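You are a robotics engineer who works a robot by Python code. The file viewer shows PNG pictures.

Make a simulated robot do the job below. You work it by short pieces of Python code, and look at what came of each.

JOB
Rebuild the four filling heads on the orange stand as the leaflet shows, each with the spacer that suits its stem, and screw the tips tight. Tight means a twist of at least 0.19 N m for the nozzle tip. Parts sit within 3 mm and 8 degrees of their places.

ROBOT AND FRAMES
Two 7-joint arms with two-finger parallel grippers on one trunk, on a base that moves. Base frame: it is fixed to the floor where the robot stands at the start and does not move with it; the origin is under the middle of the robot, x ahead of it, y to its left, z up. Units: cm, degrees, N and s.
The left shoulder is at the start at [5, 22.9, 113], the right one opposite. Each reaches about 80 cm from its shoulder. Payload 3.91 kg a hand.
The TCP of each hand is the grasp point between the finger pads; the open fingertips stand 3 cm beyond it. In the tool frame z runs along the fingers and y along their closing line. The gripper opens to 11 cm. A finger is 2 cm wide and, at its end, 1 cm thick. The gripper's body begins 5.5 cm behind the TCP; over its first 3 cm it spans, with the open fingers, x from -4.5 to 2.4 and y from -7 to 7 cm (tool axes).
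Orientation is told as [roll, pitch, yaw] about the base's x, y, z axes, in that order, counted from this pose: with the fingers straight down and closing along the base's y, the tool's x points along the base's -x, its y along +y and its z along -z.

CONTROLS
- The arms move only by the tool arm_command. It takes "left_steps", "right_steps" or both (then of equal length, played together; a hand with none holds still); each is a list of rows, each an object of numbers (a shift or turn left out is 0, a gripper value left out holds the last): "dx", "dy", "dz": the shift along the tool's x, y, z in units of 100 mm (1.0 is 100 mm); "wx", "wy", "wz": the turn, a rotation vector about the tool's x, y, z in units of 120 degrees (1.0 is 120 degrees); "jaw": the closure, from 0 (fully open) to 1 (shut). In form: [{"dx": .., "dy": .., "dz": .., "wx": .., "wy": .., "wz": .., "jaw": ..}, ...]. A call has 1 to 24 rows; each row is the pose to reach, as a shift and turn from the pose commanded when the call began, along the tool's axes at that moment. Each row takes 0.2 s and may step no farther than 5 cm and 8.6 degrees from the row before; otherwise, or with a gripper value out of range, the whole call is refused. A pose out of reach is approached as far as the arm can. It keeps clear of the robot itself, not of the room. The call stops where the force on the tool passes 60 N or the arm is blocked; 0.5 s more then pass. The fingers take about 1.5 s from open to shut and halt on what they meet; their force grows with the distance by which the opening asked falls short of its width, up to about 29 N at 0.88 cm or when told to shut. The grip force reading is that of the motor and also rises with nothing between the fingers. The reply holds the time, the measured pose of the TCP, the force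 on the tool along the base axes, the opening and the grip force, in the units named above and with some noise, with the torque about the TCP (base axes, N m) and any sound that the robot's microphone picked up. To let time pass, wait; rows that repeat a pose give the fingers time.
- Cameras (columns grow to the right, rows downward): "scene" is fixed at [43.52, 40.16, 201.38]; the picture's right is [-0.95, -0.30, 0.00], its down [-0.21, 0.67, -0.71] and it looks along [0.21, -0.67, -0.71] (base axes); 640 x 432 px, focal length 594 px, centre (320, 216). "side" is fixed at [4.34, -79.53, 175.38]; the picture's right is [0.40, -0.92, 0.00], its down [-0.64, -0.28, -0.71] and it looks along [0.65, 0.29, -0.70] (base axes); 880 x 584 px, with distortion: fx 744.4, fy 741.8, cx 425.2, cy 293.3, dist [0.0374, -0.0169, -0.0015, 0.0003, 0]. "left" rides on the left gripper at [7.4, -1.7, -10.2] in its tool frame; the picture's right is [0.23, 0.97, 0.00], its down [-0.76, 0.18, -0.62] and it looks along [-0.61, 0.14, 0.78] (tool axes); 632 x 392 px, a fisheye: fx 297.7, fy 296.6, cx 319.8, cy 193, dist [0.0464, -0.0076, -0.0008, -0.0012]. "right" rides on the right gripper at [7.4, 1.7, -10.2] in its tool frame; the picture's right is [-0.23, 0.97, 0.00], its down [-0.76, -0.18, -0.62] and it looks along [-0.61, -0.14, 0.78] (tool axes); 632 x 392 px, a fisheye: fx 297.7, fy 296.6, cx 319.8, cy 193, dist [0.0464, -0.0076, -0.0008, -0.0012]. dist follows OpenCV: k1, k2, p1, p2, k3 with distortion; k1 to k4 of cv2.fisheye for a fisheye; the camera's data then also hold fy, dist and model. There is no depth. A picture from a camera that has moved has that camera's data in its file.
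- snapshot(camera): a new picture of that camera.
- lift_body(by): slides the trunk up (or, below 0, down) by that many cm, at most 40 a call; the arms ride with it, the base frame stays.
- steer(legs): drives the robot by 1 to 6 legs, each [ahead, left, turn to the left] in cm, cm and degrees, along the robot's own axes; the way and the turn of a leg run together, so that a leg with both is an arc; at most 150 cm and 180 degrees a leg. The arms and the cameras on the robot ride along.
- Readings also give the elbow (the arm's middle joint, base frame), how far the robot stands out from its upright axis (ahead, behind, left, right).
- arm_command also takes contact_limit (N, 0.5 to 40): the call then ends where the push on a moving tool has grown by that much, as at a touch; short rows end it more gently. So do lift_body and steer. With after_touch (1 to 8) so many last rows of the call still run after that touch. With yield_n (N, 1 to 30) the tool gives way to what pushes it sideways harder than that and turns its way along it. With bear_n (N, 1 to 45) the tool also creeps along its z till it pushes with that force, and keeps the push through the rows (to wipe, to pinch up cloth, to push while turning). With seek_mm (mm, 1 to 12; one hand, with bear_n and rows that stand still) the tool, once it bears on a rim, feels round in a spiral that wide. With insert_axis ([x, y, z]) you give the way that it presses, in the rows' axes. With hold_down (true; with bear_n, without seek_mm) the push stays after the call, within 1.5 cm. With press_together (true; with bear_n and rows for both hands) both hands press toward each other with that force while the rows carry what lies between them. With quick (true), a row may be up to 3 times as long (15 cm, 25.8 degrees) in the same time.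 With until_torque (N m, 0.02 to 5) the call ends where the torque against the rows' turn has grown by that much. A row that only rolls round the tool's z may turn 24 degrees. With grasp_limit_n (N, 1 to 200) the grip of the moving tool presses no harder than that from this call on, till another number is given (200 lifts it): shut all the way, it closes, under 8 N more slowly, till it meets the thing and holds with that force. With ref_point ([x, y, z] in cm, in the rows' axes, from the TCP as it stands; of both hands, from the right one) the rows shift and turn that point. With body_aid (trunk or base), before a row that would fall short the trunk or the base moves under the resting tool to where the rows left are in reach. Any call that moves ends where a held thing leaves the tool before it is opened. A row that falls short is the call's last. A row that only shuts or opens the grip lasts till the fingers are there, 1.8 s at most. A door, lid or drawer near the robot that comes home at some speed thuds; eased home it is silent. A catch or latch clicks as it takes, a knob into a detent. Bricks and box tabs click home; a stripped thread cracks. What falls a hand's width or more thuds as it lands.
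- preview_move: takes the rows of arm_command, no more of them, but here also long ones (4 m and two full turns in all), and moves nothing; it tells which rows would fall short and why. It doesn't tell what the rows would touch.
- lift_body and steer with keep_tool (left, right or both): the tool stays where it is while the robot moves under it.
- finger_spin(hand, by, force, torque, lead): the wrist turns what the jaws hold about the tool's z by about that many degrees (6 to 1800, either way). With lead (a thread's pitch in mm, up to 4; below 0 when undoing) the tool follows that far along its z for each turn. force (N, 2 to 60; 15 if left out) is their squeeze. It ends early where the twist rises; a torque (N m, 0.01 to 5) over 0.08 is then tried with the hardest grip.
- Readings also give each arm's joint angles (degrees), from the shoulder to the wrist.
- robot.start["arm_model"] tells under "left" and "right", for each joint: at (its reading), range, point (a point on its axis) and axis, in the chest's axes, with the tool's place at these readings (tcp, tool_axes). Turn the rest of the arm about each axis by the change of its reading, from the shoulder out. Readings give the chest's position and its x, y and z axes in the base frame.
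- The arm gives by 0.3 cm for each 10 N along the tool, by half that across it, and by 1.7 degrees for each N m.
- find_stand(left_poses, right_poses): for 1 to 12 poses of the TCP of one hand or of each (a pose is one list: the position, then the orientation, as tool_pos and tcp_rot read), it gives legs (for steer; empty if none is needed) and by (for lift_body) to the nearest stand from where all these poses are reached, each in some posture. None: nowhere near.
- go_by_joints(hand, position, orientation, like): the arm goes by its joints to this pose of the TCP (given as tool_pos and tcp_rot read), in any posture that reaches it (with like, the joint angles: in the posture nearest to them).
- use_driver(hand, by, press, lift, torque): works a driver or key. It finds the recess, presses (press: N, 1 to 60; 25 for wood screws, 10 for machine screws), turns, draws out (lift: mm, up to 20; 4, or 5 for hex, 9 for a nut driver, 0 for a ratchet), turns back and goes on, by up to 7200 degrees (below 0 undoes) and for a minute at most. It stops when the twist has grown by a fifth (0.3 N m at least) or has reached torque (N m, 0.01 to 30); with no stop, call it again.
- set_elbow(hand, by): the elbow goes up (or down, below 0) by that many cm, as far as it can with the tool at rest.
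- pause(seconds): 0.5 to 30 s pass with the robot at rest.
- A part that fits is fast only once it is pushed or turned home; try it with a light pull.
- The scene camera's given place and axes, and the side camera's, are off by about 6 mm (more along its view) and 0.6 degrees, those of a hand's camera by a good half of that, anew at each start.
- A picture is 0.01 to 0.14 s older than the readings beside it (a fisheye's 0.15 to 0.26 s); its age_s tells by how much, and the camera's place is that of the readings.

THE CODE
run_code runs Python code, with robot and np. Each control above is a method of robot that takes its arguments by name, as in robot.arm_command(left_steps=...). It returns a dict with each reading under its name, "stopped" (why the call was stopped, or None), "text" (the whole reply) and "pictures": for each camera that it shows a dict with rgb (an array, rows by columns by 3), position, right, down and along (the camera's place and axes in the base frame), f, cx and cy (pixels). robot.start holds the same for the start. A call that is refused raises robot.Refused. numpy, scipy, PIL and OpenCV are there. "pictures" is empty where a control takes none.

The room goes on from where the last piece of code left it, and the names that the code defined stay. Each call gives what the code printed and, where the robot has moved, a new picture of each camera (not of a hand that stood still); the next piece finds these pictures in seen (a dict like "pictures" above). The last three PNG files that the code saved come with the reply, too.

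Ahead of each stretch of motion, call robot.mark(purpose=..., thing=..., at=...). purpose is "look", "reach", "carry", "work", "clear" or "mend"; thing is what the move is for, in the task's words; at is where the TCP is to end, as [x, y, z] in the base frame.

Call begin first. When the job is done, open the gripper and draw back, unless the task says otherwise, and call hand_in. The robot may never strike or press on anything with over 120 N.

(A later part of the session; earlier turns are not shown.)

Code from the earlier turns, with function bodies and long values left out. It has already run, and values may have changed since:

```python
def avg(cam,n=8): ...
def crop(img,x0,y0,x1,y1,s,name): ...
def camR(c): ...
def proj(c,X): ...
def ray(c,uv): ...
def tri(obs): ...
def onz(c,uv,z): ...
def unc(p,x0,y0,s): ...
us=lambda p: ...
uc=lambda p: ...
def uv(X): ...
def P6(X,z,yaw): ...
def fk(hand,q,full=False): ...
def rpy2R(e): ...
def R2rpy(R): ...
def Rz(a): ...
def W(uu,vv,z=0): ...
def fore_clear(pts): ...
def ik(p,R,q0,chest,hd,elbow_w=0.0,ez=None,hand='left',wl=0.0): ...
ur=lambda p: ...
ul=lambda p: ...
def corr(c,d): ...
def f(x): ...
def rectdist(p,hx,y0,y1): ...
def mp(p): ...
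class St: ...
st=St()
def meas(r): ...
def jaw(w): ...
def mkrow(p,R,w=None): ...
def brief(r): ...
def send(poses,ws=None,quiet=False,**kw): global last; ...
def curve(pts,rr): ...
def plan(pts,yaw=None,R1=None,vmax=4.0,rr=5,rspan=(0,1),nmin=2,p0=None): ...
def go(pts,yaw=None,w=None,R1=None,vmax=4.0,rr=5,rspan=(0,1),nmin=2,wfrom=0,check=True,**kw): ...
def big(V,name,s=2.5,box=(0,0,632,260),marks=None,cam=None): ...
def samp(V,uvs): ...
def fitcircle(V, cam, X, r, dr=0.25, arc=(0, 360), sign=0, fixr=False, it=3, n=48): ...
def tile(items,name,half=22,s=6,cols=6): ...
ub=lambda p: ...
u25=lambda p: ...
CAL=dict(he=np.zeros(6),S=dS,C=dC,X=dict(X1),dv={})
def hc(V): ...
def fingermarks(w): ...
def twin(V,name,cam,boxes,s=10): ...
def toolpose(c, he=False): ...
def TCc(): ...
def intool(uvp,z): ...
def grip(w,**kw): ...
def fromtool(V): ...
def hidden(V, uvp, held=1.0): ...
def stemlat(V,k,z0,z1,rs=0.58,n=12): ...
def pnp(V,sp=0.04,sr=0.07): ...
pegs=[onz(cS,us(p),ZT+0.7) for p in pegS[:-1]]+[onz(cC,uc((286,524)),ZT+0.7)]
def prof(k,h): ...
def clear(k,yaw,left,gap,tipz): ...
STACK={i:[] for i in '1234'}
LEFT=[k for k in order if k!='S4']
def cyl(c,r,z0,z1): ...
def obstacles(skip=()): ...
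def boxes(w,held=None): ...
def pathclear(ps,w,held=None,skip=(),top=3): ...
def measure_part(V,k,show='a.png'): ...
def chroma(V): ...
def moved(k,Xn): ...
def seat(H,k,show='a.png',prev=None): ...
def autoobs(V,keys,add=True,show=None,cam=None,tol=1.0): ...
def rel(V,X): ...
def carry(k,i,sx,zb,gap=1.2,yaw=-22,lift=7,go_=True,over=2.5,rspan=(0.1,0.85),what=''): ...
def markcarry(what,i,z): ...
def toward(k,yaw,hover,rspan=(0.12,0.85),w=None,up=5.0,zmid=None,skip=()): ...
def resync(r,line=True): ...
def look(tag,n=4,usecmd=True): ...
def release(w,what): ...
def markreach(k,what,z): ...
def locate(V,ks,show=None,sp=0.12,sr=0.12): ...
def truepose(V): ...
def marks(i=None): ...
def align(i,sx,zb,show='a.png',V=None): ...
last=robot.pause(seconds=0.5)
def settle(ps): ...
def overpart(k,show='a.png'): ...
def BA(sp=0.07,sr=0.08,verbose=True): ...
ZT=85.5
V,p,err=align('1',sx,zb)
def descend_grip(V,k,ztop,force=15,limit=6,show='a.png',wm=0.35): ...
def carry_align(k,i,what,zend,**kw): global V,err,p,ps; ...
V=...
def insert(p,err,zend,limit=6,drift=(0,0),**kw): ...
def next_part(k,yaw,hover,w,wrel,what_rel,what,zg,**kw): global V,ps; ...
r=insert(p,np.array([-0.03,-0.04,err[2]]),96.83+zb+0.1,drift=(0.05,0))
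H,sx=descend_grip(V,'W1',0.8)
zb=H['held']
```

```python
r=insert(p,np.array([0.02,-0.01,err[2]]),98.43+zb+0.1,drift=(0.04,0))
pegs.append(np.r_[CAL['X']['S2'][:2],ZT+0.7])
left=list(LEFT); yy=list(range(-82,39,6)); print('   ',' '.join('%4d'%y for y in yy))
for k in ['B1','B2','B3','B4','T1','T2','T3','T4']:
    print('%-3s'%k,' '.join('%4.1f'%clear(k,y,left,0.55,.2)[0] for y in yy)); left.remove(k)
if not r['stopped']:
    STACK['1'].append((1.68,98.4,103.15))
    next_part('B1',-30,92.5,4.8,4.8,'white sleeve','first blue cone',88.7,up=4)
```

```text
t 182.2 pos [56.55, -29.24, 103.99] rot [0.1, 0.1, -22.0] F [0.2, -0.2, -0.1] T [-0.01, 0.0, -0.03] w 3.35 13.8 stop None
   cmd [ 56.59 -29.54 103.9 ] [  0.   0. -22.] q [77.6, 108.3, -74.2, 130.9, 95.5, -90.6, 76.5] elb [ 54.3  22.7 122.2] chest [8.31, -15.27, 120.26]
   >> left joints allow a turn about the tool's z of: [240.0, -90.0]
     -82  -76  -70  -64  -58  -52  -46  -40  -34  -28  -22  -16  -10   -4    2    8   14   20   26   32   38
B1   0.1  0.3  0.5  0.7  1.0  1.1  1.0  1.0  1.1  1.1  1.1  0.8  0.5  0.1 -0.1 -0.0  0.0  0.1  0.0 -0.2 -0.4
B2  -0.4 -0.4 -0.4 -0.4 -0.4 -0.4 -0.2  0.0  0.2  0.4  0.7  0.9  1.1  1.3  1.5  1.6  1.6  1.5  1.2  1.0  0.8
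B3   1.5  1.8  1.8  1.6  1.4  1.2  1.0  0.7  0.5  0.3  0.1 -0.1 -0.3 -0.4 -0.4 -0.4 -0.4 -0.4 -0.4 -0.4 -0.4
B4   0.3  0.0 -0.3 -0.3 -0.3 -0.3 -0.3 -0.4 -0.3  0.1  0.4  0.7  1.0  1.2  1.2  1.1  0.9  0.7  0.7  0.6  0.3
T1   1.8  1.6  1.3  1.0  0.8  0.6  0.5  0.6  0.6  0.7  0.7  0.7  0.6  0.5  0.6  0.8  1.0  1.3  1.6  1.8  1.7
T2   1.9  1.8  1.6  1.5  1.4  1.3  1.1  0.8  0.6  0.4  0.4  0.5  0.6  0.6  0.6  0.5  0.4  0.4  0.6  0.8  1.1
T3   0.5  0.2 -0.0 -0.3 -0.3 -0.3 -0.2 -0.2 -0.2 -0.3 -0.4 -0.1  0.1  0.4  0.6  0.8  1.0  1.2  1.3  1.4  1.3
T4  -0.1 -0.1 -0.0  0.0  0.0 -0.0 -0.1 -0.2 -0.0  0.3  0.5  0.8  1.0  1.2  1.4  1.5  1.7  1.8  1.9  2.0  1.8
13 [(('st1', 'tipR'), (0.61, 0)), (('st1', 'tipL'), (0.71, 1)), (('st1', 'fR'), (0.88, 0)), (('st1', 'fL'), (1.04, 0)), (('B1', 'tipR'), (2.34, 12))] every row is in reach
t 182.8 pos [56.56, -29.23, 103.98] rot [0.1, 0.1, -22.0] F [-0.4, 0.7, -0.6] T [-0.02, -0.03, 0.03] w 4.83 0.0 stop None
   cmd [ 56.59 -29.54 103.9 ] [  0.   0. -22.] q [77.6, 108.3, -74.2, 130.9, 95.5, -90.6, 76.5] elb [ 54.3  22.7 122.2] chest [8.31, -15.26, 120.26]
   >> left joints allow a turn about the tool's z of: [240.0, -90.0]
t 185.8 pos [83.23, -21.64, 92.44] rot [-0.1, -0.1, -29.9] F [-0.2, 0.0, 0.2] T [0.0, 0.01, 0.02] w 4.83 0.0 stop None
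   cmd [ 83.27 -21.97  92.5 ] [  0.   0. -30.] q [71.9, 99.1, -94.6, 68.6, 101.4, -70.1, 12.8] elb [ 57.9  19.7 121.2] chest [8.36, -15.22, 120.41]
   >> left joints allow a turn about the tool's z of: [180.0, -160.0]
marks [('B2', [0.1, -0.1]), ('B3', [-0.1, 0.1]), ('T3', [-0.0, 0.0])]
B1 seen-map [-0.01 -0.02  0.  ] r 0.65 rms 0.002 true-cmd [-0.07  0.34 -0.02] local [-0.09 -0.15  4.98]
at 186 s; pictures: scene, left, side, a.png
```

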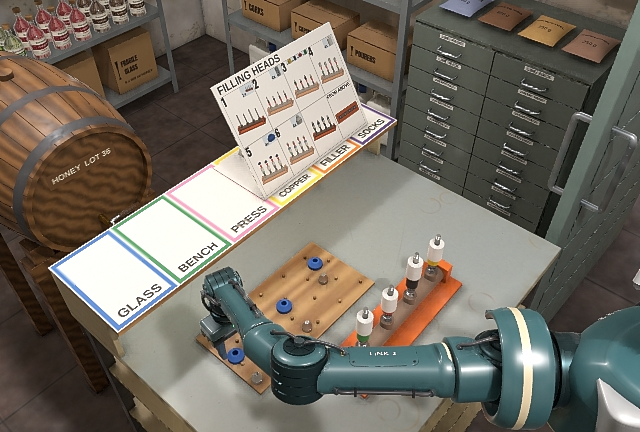

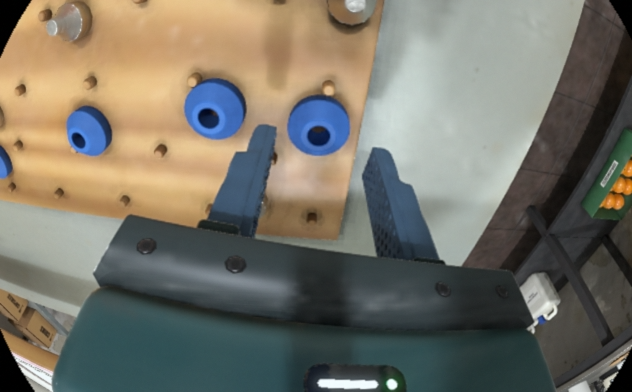

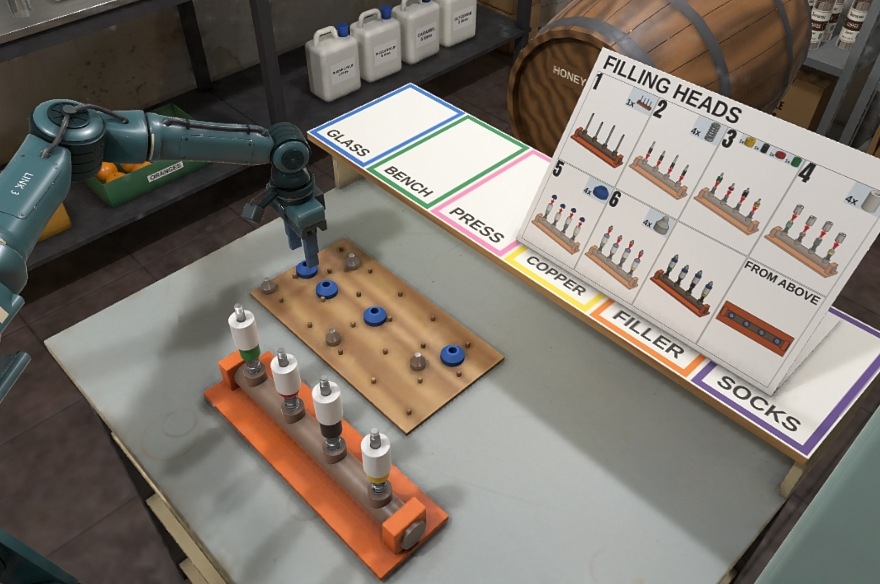

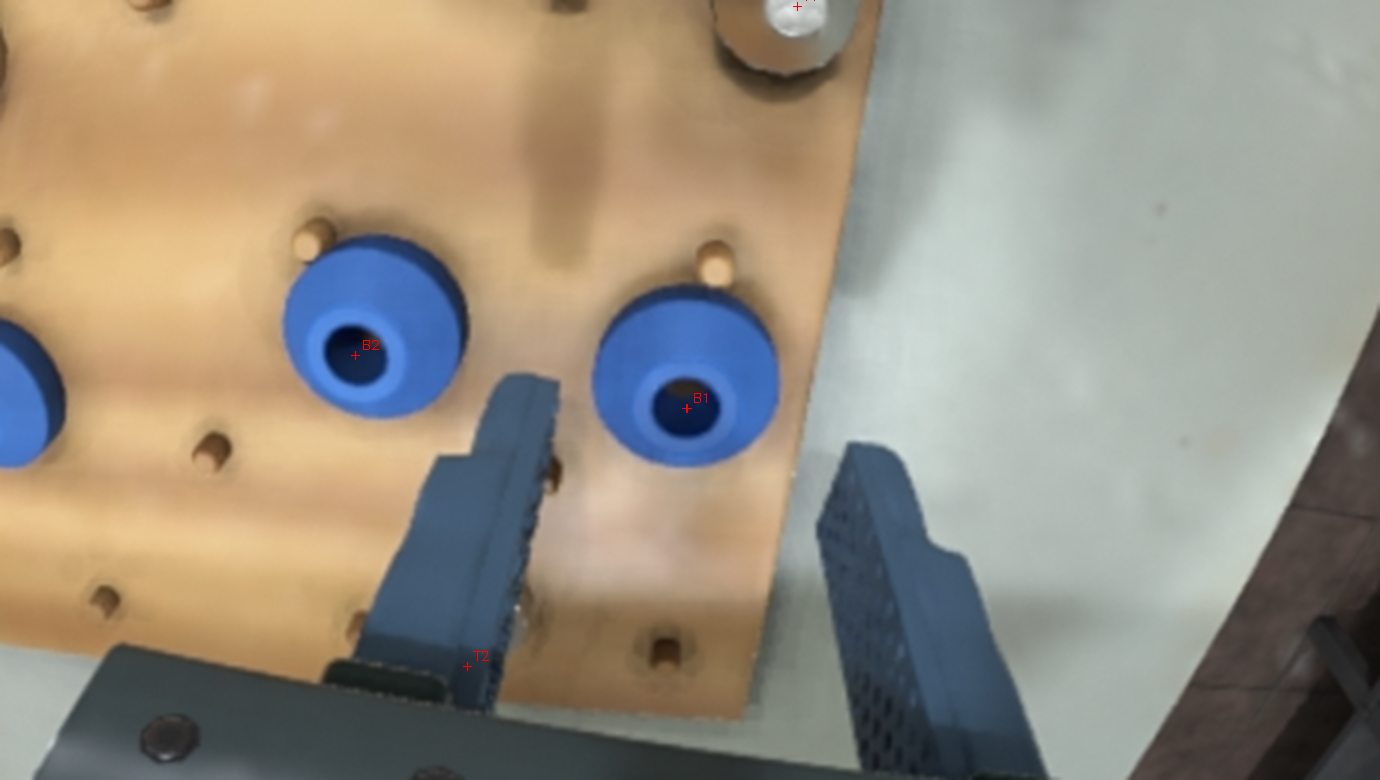

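```python
H,sx=descend_grip(V,'B1',1.17,wm=0.5)
zb=H['held']
if abs(sx[0])<0.3 and 3.4<last['left_grip_width']<4.0: carry_align('B1','1','blue cone onto the left-hand stem',106.4,lift=8)
```

```text
local [-0.1  -0.15  5.  ] true-cmd [-0.08  0.35  0.01]
t 188.8 pos [83.2, -21.74, 88.81] rot [-0.1, -0.1, -29.8] F [-0.6, 0.4, 0.1] T [-0.01, 0.01, -0.02] w 3.56 14.1 stop None
   cmd [ 83.28 -22.07  88.67] [  0.   0. -30.] q [69.0, 95.9, -99.3, 65.7, 105.6, -63.6, 11.4] elb [ 58.9  18.6 120.5] chest [8.36, -15.22, 120.41]
   >> left joints allow a turn about the tool's z of: [180.0, -160.0]
marks [('B2', [-0.0, -0.0]), ('B3', [0.0, 0.1])] true-cmd [-0.04  0.22  0.11]
seat B1 [ 0.021 -0.022  1.274] r 0.66 rms 0.005 bottom at 3.28
14 [(('pegs', 'held'), (0.46, 0)), (('st1', 'held'), (1.2, 13)), (('pegs', 'tipL'), (1.38, 0)), (('B2', 'tipL'), (1.56, 0))] every row is in reach
t 191.9 pos [56.44, -29.24, 109.77] rot [-0.2, 0.1, -22.0] F [-0.5, -0.3, -0.1] T [-0.02, 0.02, -0.01] w 3.56 13.2 stop None
   cmd [ 56.58 -29.54 109.83] [  0.   0. -22.] q [82.7, 106.5, -65.8, 128.7, 102.7, -101.8, 77.3] elb [ 54.8  22.7 121.8] chest [8.4, -15.32, 120.36]
   >> left joints allow a turn about the tool's z of: [250.0, -90.0]
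marks [('T4', [-0.0, 0.2]), ('st2', [0.3, -0.2]), ('st3', [-0.4, 0.2])]
true-cmd [-0.09  0.24  0.2 ] rot [ -0.26   0.03 -22.01] stem-part [ 0.04 -0.06 -1.4 ] edge check None
seat now [ 0.018 -0.023  1.274]
at 192 s; pictures: scene, left, side, a.png, b.png
```

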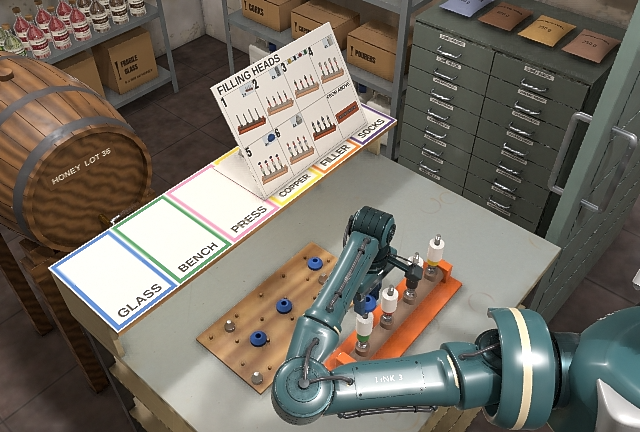

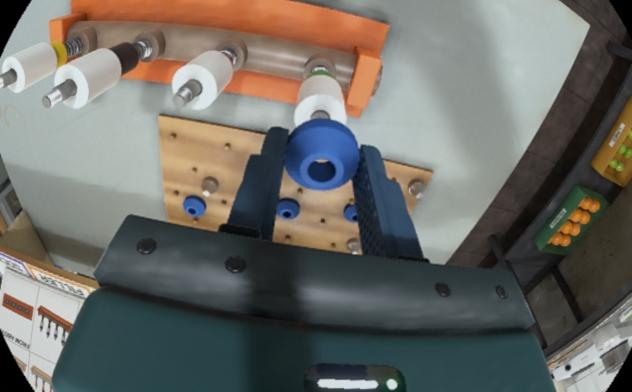

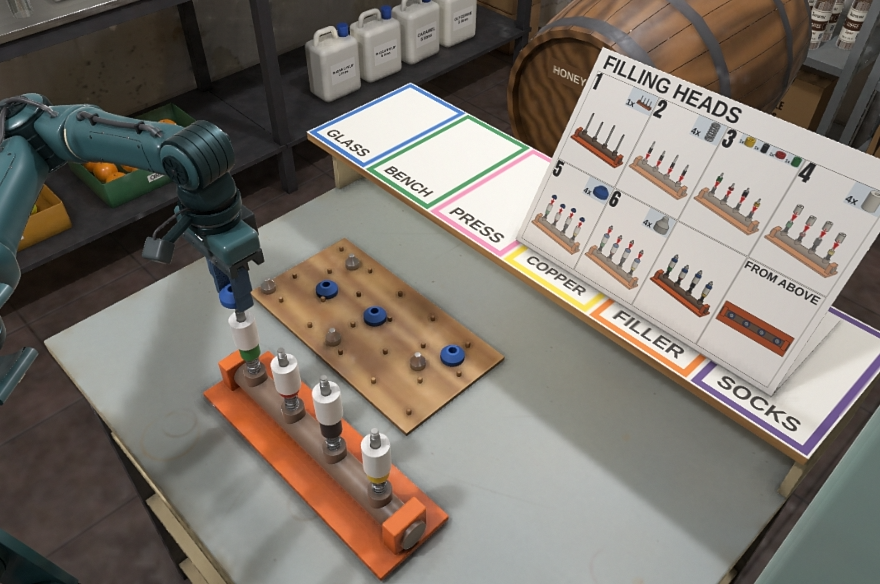

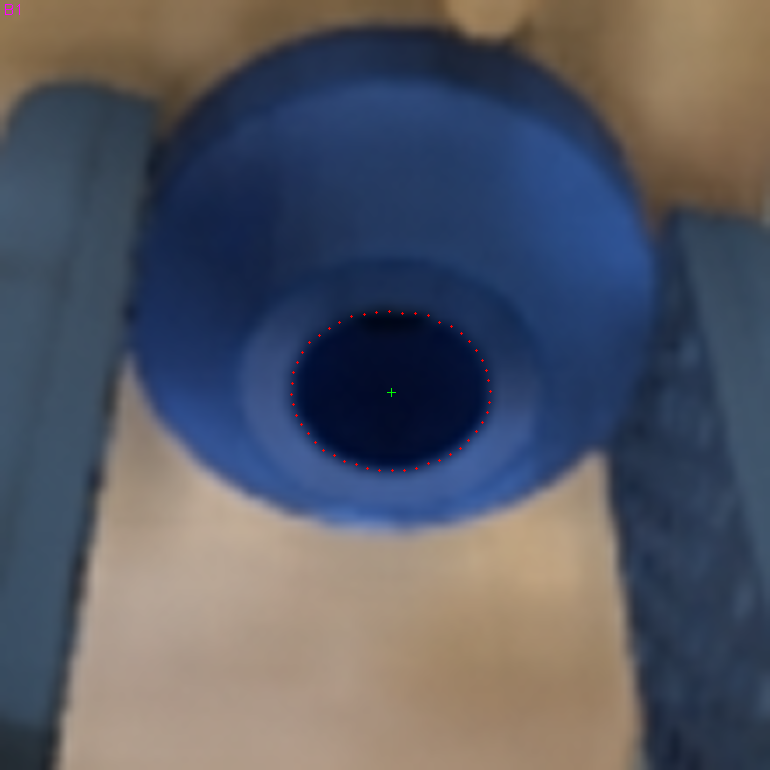

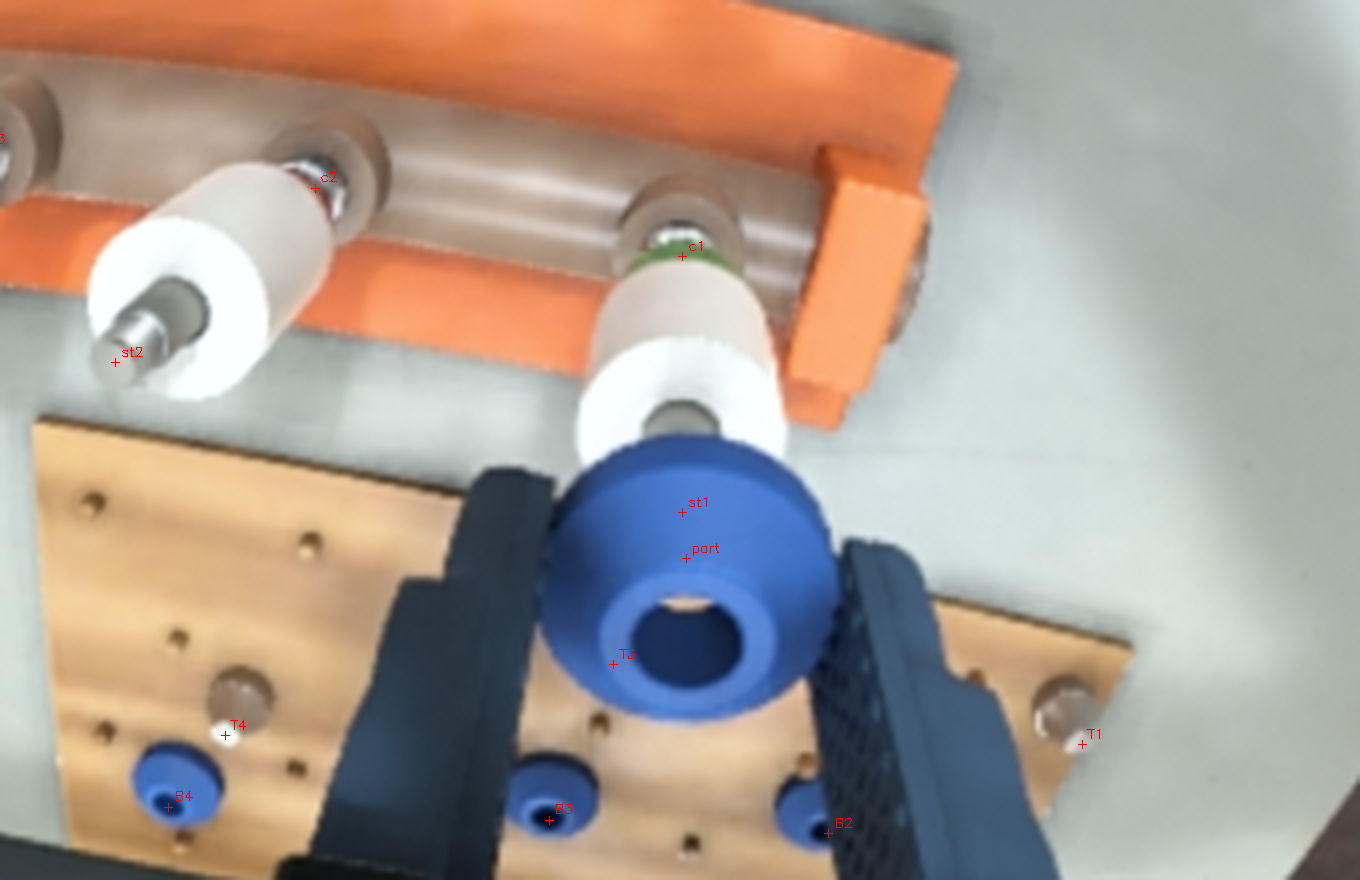

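```python
r=insert(p,np.array([0.03,-0.04,err[2]]),103.13+zb+0.05,limit=5)
if not r['stopped']:
    STACK['1']+= [(1.85,103.1,103.95),(1.4,103.95,104.6),(1.0,104.6,105.2)]
    next_part('B2',2,92.5,4.8,4.8,'blue cone','second blue cone',88.7,up=4)
```

```text
t 193.7 pos [56.5, -29.28, 106.43] rot [-0.2, 0.1, -22.0] F [0.3, -0.1, -1.1] T [-0.02, -0.01, -0.02] w 3.56 13.1 stop None
   cmd [ 56.61 -29.58 106.43] [  0.   0. -22.] q [79.7, 108.0, -70.6, 130.1, 98.7, -94.9, 76.3] elb [ 54.1  22.9 122.3] chest [8.39, -15.32, 120.36]
   >> left joints allow a turn about the tool's z of: [250.0, -90.0]
12 [(('st1', 'tipR'), (0.41, 0)), (('st1', 'tipL'), (0.69, 0)), (('st1', 'fR'), (1.68, 0)), (('st1', 'fL'), (1.91, 0)), (('B2', 'tipR'), (2.31, 11))] every row is in reach
t 194.3 pos [56.49, -29.28, 106.43] rot [-0.2, 0.1, -22.0] F [-0.8, -0.3, -0.2] T [0.01, 0.01, -0.01] w 4.76 0.2 stop None
   cmd [ 56.61 -29.58 106.43] [  0.   0. -22.] q [79.7, 108.0, -70.6, 130.1, 98.7, -94.9, 76.3] elb [ 54.1  22.9 122.3] chest [8.39, -15.32, 120.36]
   >> left joints allow a turn about the tool's z of: [250.0, -90.0]
t 197.3 pos [79.78, -27.33, 92.48] rot [-0.1, -0.1, 2.2] F [-1.0, -0.3, -0.6] T [-0.02, 0.01, -0.01] w 4.76 0.0 stop None
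   cmd [ 80.18 -27.67  92.5 ] [0. 0. 2.] q [68.3, 95.6, -88.8, 75.4, 97.5, -70.7, 56.1] elb [ 59.   18.6 121.1] chest [8.48, -15.37, 120.74]
   >> left joints allow a turn about the tool's z of: [220.0, -110.0]
marks [('B3', [0.0, 0.0]), ('T1', [-0.0, -0.0])]
B2 seen-map [-0.   -0.02  0.  ] r 0.65 rms 0.004 true-cmd [-0.11  0.24 -0.08] local [-0.04 -0.08  4.93]
at 197 s; pictures: scene, left, side, a.png
```

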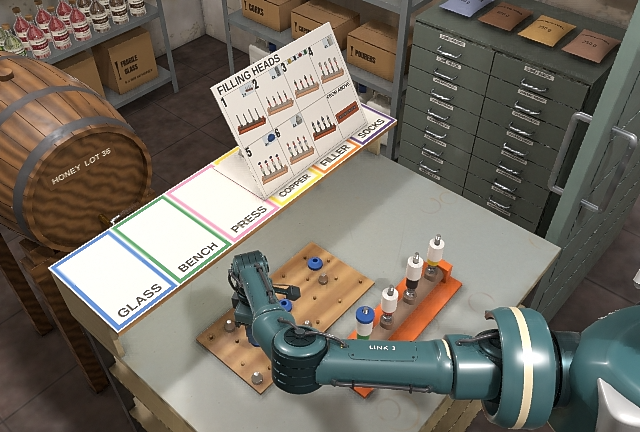

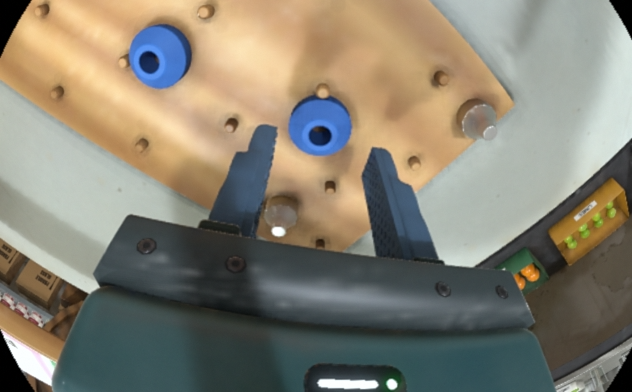

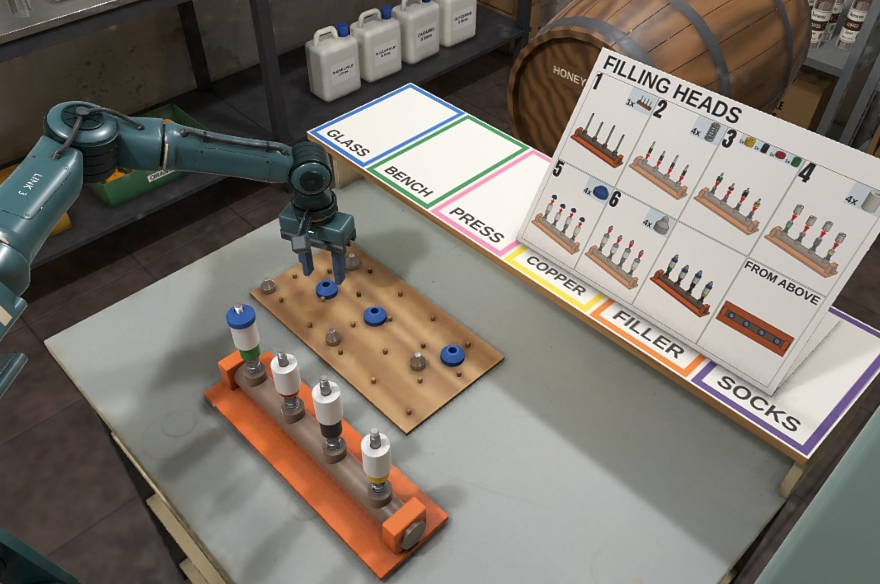

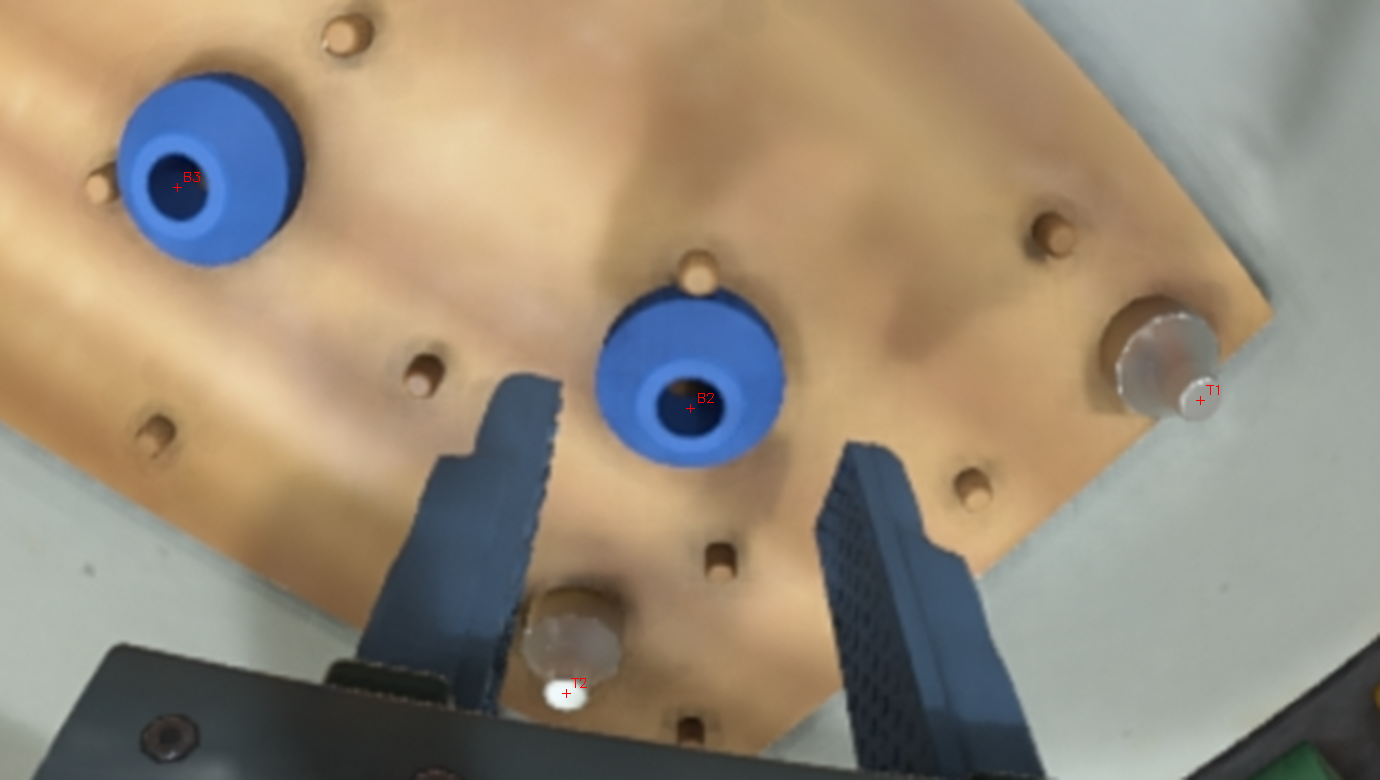

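```python
H,sx=descend_grip(V,'B2',1.15,wm=0.5)
zb=H['held']
if abs(sx[0])<0.3 and 3.4<last['left_grip_width']<4.0: carry_align('B2','2','blue cone onto the second stem',104.8,lift=10)
```

```text
local [-0.05 -0.08  4.94] true-cmd [-0.12  0.26 -0.07]
t 200.1 pos [80.02, -27.42, 88.68] rot [0.0, -0.1, 2.3] F [0.3, 0.4, 2.3] T [0.03, 0.02, 0.02] w 3.74 13.0 stop None
   cmd [ 80.21 -27.71  88.68] [0. 0. 2.] q [64.8, 92.7, -92.1, 72.3, 100.0, -64.6, 55.0] elb [ 59.8  17.2 120.2] chest [8.46, -15.36, 120.74]
   >> left joints allow a turn about the tool's z of: [220.0, -110.0]
marks [('B3', [-0.0, -0.0]), ('T1', [0.0, 0.0])] true-cmd [-0.13  0.23  0.06]
seat B2 [-0.048 -0.026  1.25 ] r 0.66 rms 0.003 bottom at 3.24
14 [(('pegs', 'held'), (0.0, 0)), (('st2', 'held'), (1.2, 13)), (('pegs', 'tipL'), (1.74, 0)), (('st2', 'tipR'), (1.85, 13))] every row is in reach
t 203.2 pos [53.1, -37.71, 108.29] rot [0.0, -0.3, -21.9] F [0.9, -0.4, 0.1] T [0.0, -0.01, 0.01] w 3.73 14.0 stop None
   cmd [ 53.13 -37.84 108.15] [  0.   0. -22.] q [74.2, 87.2, -60.3, 124.0, 97.1, -101.9, 90.7] elb [ 61.4  14.8 120.7] chest [8.36, -15.35, 120.69]
   >> left joints allow a turn about the tool's z of: [260.0, -80.0]
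marks [('B3', [0.2, -0.2]), ('st3', [-0.1, 0.1]), ('st4', [-0.0, 0.1])]
true-cmd [0.08 0.15 0.18] rot [-2.000e-02 -2.000e-01 -2.181e+01] stem-part [-0.14  0.02 -1.38] edge check None
seat now [-0.047 -0.022  1.25 ]
at 203 s; pictures: scene, left, side, a.png, b.png
```

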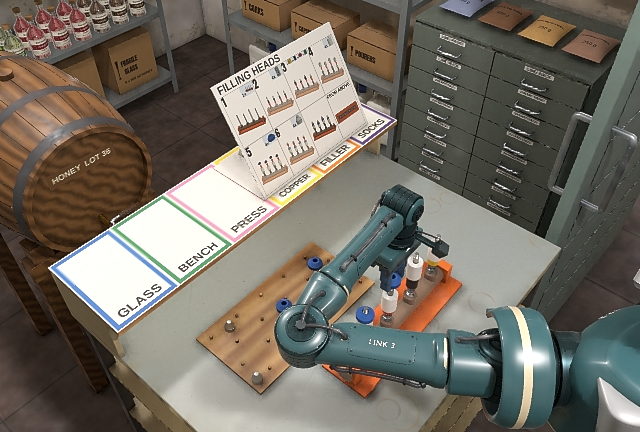

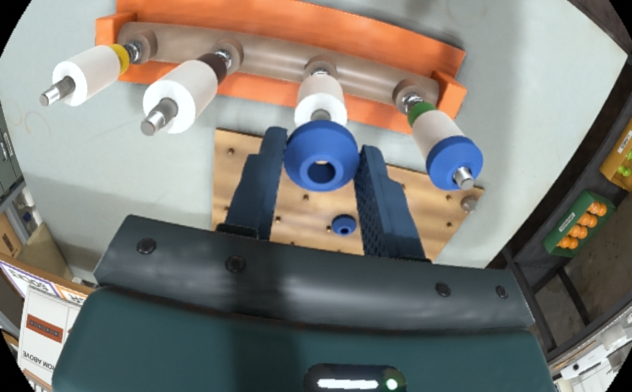

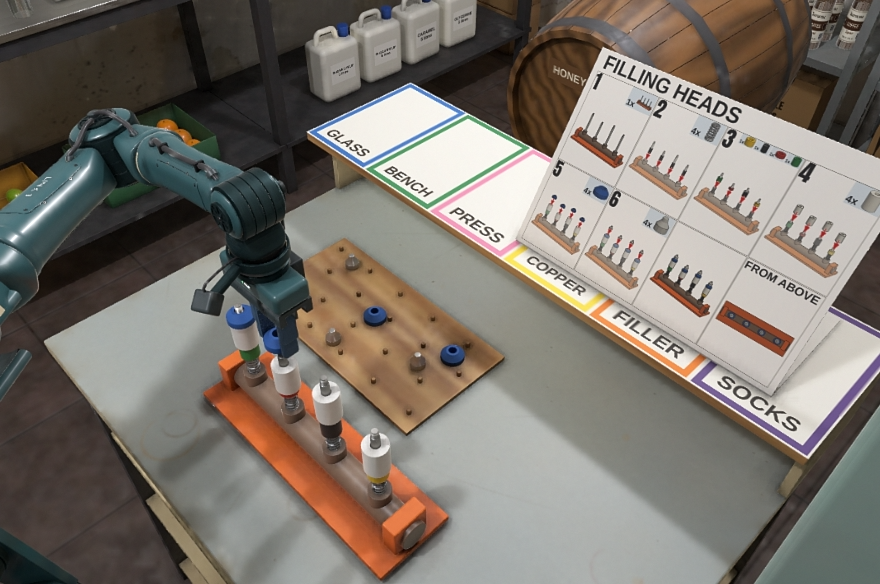

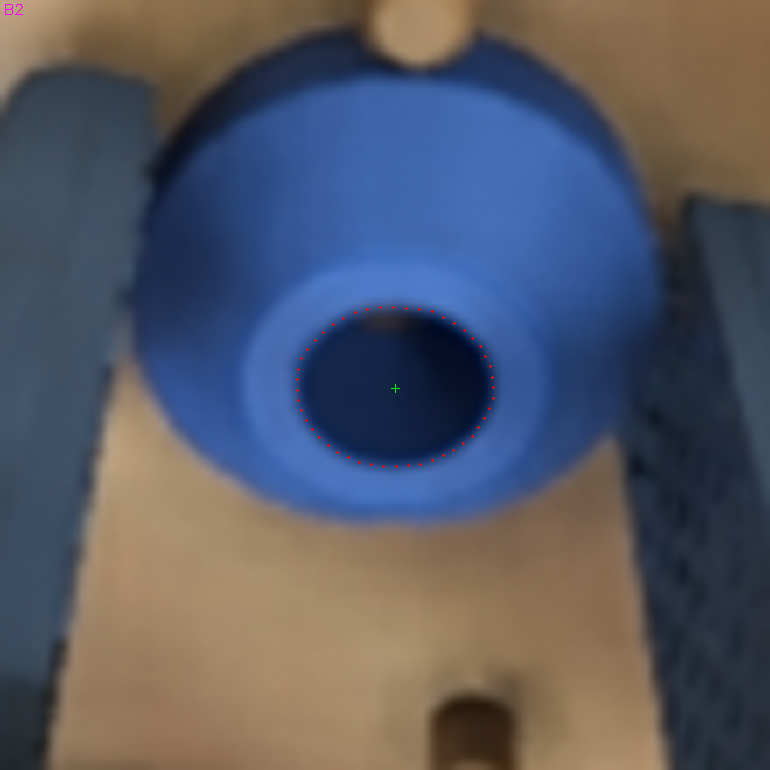

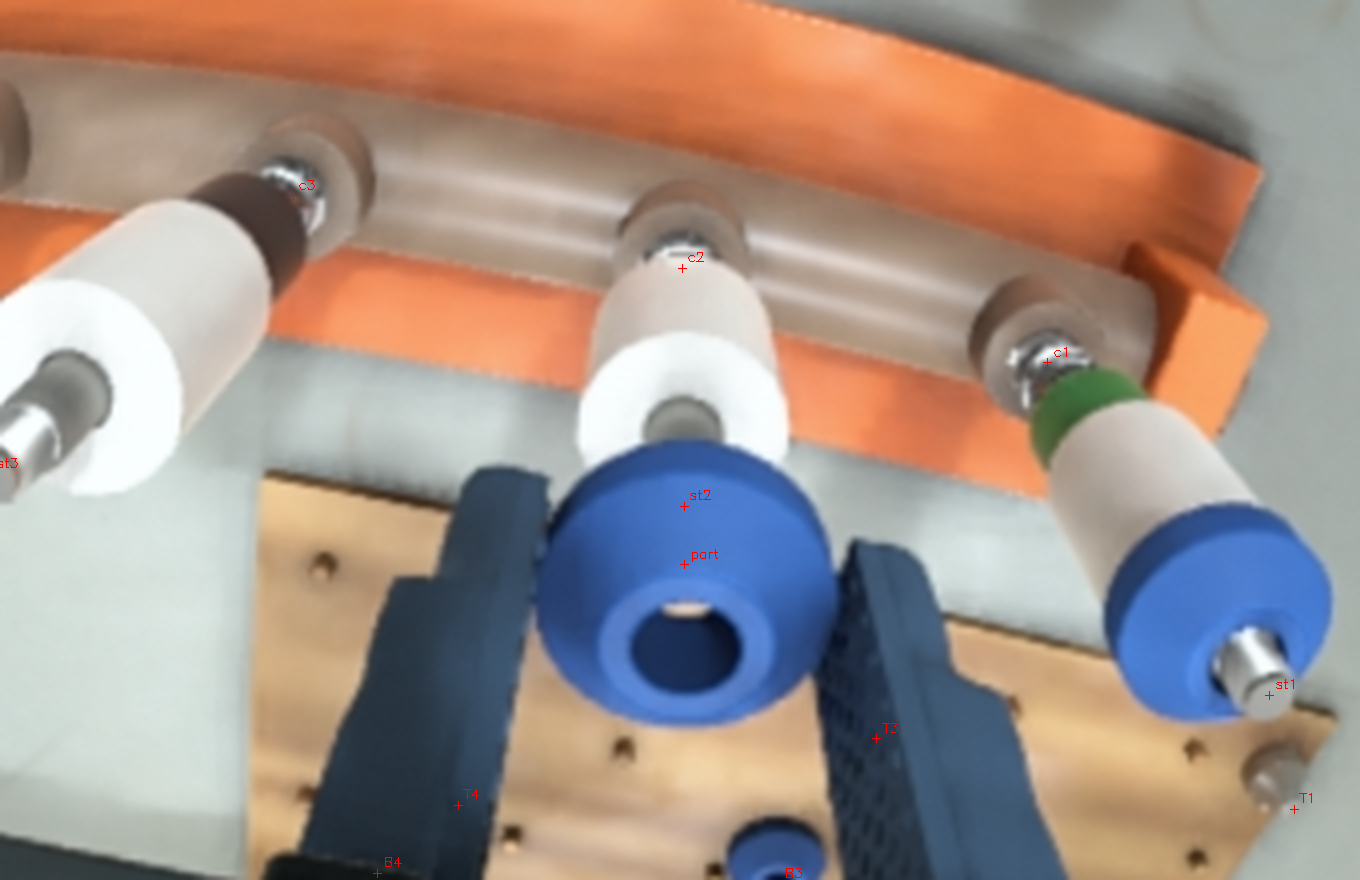

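```python
def marks(i=None):
    ks=[k for k in LEFT if k[0]!='S']+['c'+j for j in '1234' if len(STACK[j])<2]
    return ks+['st'+j for j in '1234' if j!=i and j not in TIPPED]
TIPPED=set()
V,p,err=align('2',sx,zb,V=V,show=None)
cam=pnp(V,.11,.11)
def ringz(V,cam,i,r,z0,arc=(0,360),sign=0,dr=0.3):
    s=CAL['X']['st'+i]; z=z0
    for it in range(3):
        res=fitcircle(V,cam,[s[0],s[1],z],r,dr=dr,arc=arc,sign=sign,it=3); r=res['r']
        d=ray(cam,res['uv']); dh=d[:2]; t=((s[:2]-cam['position'][:2])@dh)/(dh@dh); X=cam['position']+t*d; z=X[2]
    print('stem',i,'z',round(z,2),'below top',round(s[2]-z,2),'r',round(res['r'],2),'lat',np.round(X[:2]-s[:2],2),'rms',round(res['rms'],3)); return (V,cam,i,res)
its=[ringz(V,cam,'3',1.65,103.5,sign=-1),ringz(V,cam,'4',1.65,101.9,sign=-1),ringz(V,cam,'1',1.0,104.5,sign=0,dr=0.15),ringz(V,cam,'1',1.85,103.3,arc=(60,300),sign=0)]
tile(its,'a.png',half=45,s=4,cols=4)
```

```text
marks [('B3', [0.1, -0.2]), ('st1', [0.0, -0.1]), ('st3', [-0.1, 0.2]), ('st4', [0.0, 0.1])]
true-cmd [0.07 0.16 0.17] rot [ -0.05  -0.22 -21.78] stem-part [-0.13  0.02 -1.37] edge check None
stem 3 z 103.49 below top 2.65 r 1.71 lat [-0. -0.] rms 0.01
stem 4 z 101.79 below top 2.73 r 1.72 lat [-0.02 -0.  ] rms 0.011
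stem 1 z 104.54 below top 0.79 r 1.07 lat [-0.  0.] rms 0.037
stem 1 z 103.55 below top 1.78 r 1.89 lat [ 0.01 -0.01] rms 0.01
at 203 s; pictures: a.png
```

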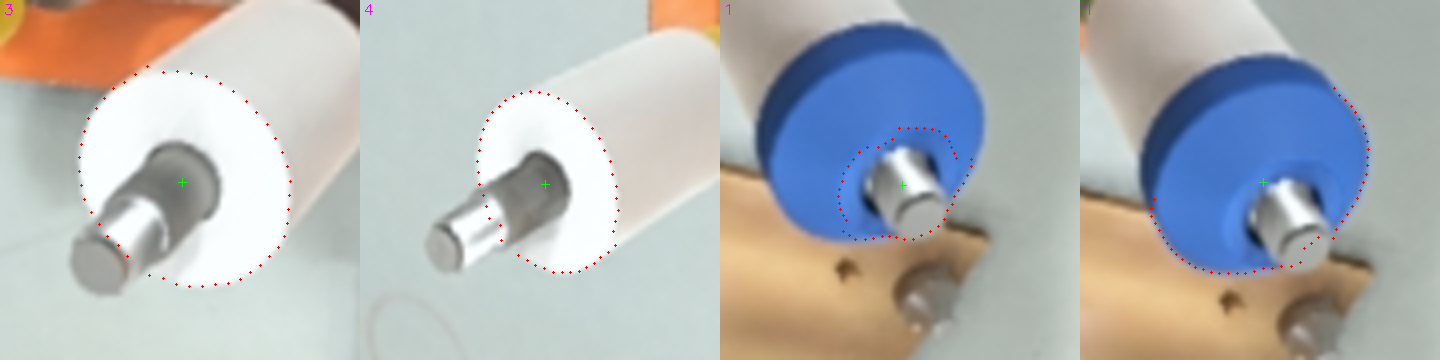

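```python
def setstack(i,blue=False):
    zt=CAL['X']['st'+i][2]; STACK[i][:]=[(.95,92,95.3),(1.3,95.2,zt-7.4),(1.7,zt-7.4,zt-2.7)]
    if blue: STACK[i]+=[(1.88,zt-2.7,zt-1.8),(1.45,zt-1.8,zt-1.2),(1.05,zt-1.2,zt-0.7)]
setstack('1',True); setstack('3'); setstack('4')
print({k:np.round(CAL['X'][k],2).tolist() for k in('st1','st2','st3','st4','tc1','tc4','B3','T1')})
r=insert(p,np.array([-0.08,0.01,err[2]]),CAL['X']['st2'][2]-2.7+zb+0.1,limit=5)
if not r['stopped']:
    setstack('2',True)
    next_part('B3',-58,92.5,4.8,4.8,'blue cone','third blue cone',88.7,up=4)
```

```text
{'st1': [56.5, -29.38, 105.33], 'st2': [53.12, -37.72, 103.7], 'st3': [49.74, -46.04, 106.14], 'st4': [46.36, -54.38, 104.52], 'tc1': [74.78, -15.36, 85.36], 'tc4': [59.22, -52.03, 85.35], 'B3': [77.78, -37.82, 87.49], 'T1': [76.6, -18.06, 88.23]}
t 205.2 pos [53.06, -37.58, 105.62] rot [-0.3, -0.5, -21.9] F [0.8, -0.6, -0.6] T [0.01, -0.03, 0.02] w 3.73 13.7 stop stopped in row 7 (left hand): the force on the tool changed by as much as was asked; the commanded pose now lies on the row's line, as far along as the tool got
   cmd [ 53.05 -37.83 104.32] [  0.   0. -22.] q [70.9, 88.3, -62.3, 125.3, 94.2, -97.2, 90.6] elb [ 61.4  15.3 120.6] chest [8.37, -15.36, 120.69]
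   >> left joints allow a turn about the tool's z of: [260.0, -80.0]
   >> stopped in row 7 (left hand): the force on the tool changed by as much as was asked; the commanded pose now lies on the row's line, as far along as the tool got
   resync [ 53.05 -37.83 105.62]
at 205 s; pictures: scene, left, side
```

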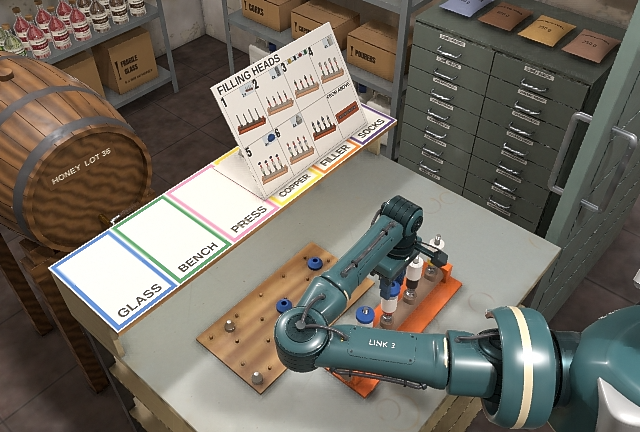

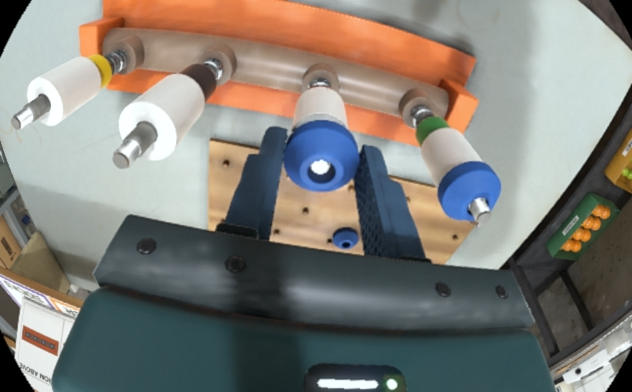

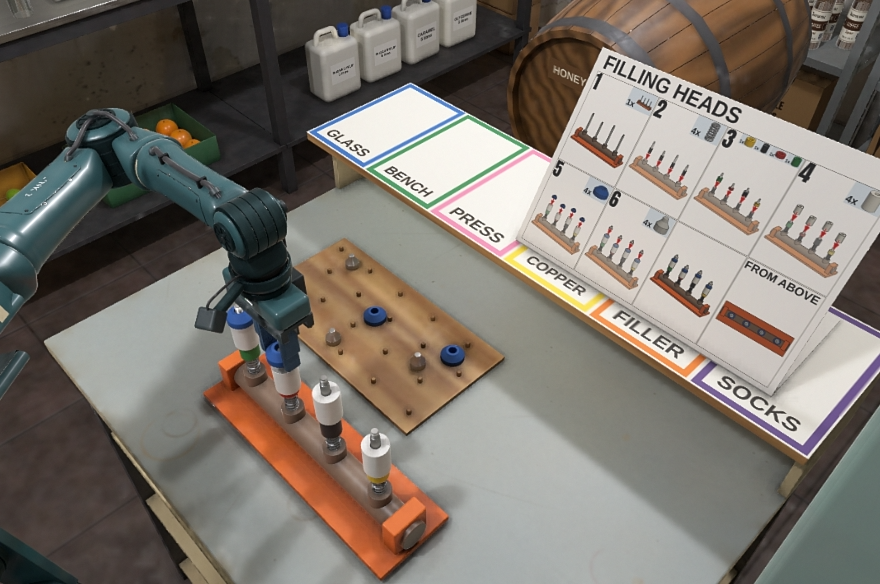

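```python
V=look('B2 on shoulder'); V['held']=zb
cam,e=locate(V,marks('2')); p,Rt=truepose(V); print(e,np.round(p-st.p,2),np.round(R2rpy(Rt),2))
loc=rel(V,CAL['X']['st2']); print('stem top local',np.round(loc,2))
res=fitcircle(V,TCc(),sx,0.66,sign=1,dr=0.15); print('seat now',np.round(res['X'],3),res['r'])
res2=fitcircle(V,TCc(),loc,0.42,sign=-1,dr=0.2); print('top',np.round(res2['X'],3),res2['r'])
res3=fitcircle(V,TCc(),[sx[0],sx[1],sx[2]+1.15],1.87,sign=0,dr=0.15,arc=(130,230),fixr=True); print('skirt',np.round(res3['X'],3))
tile([(V,TCc(),'hole',res),(V,TCc(),'top',res2)],'a.png',half=48,s=8,cols=2)
```

```text
[('T1', [-0.0, -0.1]), ('st1', [0.1, -0.1]), ('st3', [-0.2, -0.0]), ('st4', [0.3, 0.1])] [-0.    0.24 -0.05] [ -0.22  -0.45 -21.85]
stem top local [-0.09 -0.09  1.86]
seat now [-0.025 -0.029  1.25 ] 0.6731840742868451
top [-0.166 -0.058  1.864] 0.42467170746187605
skirt [-0.249  0.027  2.4  ]
at 205 s; pictures: a.png
```

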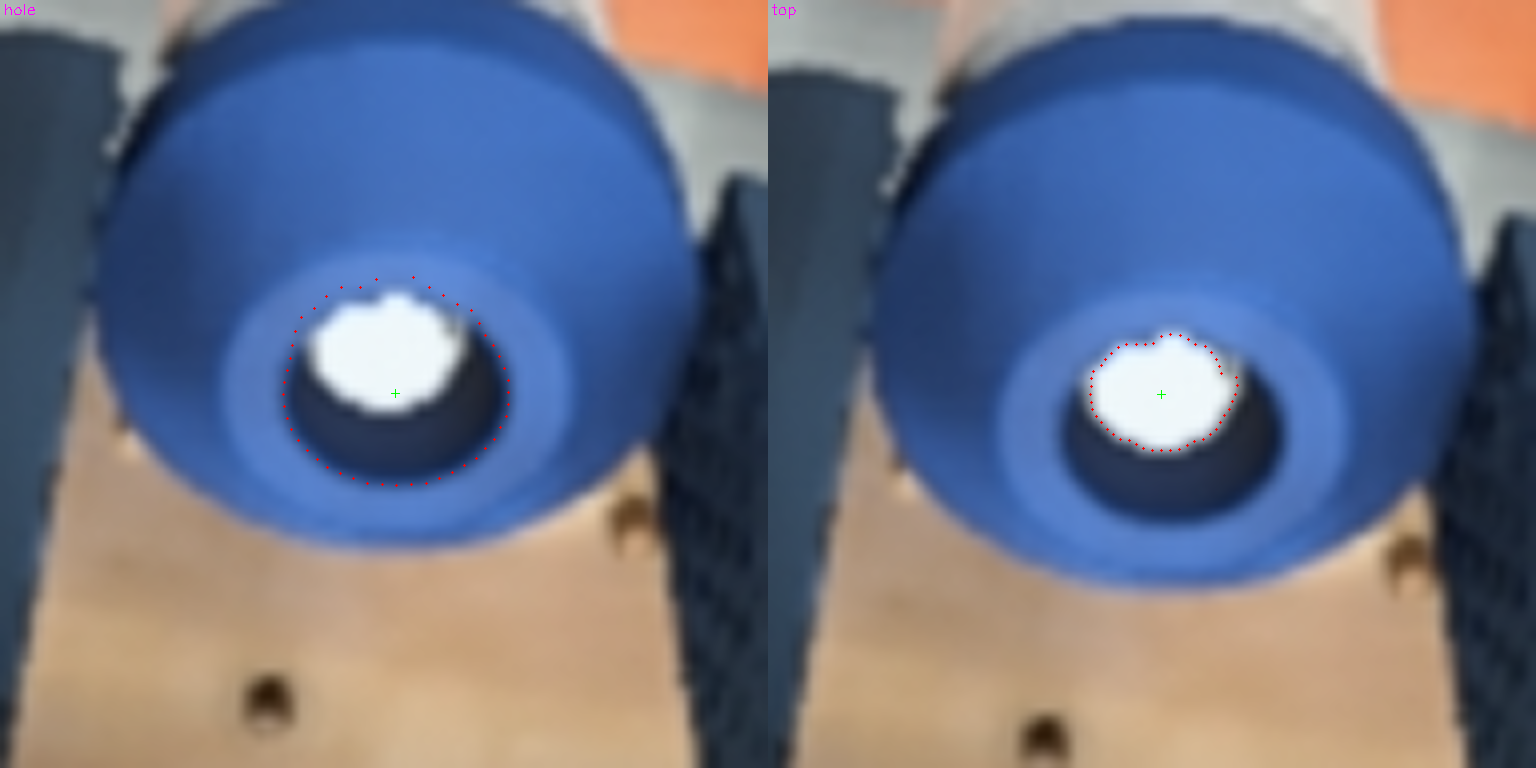

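```python
c=st.p+st.R@np.array([-0.08,-0.05,0]); zend=CAL['X']['st2'][2]-2.7+zb+0.1
r=send([(np.array([c[0],c[1],z]),st.R) for z in [105.62,105.4,105.1,104.7,zend]],contact_limit=5)
if r['stopped']: resync(r)
else:
    setstack('2',True)
    next_part('B3',-58,92.5,4.8,4.8,'blue cone','third blue cone',88.7,up=4)
```

```text
t 206.6 pos [53.05, -37.68, 104.43] rot [0.3, 0.0, -22.0] F [-0.1, 0.8, -0.9] T [0.03, -0.03, 0.04] w 3.73 14.1 stop None
   cmd [ 53.11 -37.91 104.35] [  0.   0. -22.] q [69.4, 87.9, -63.4, 125.0, 92.9, -95.6, 90.5] elb [ 61.4  15.  120.6] chest [8.37, -15.35, 120.69]
   >> left joints allow a turn about the tool's z of: [260.0, -80.0]
12 [(('st2', 'tipR'), (0.34, 0)), (('st2', 'tipL'), (0.7, 0)), (('st2', 'fR'), (1.69, 0)), (('st2', 'fL'), (1.96, 0)), (('B3', 'tipR'), (2.38, 11))] every row is in reach
t 207.1 pos [53.05, -37.67, 104.43] rot [0.3, 0.0, -22.0] F [-0.1, 0.5, 0.0] T [0.01, -0.02, -0.02] w 4.8 0.1 stop None
   cmd [ 53.11 -37.91 104.35] [  0.   0. -22.] q [69.4, 88.0, -63.4, 125.0, 92.9, -95.6, 90.5] elb [ 61.4  15.  120.6] chest [8.36, -15.35, 120.69]
   >> left joints allow a turn about the tool's z of: [260.0, -80.0]
t 209.8 pos [77.86, -37.8, 92.47] rot [-0.3, 0.2, -57.5] F [0.6, -0.2, 0.3] T [0.0, 0.02, 0.0] w 4.8 0.1 stop None
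   cmd [ 77.83 -37.99  92.5 ] [  0.   0. -58.] q [55.6, 80.7, -66.2, 69.1, 88.9, -78.6, 5.1] elb [ 62.9  12.5 117.5] chest [8.37, -15.35, 120.69]
   >> left joints allow a turn about the tool's z of: [170.0, -160.0]
marks [('T2', [0.1, 0.1]), ('T4', [-0.1, -0.0])]
B3 seen-map [-0.01  0.    0.  ] r 0.65 rms 0.004 true-cmd [0.08 0.17 0.37] local [ 0.06 -0.09  5.39]
at 210 s; pictures: scene, left, side, a.png
```

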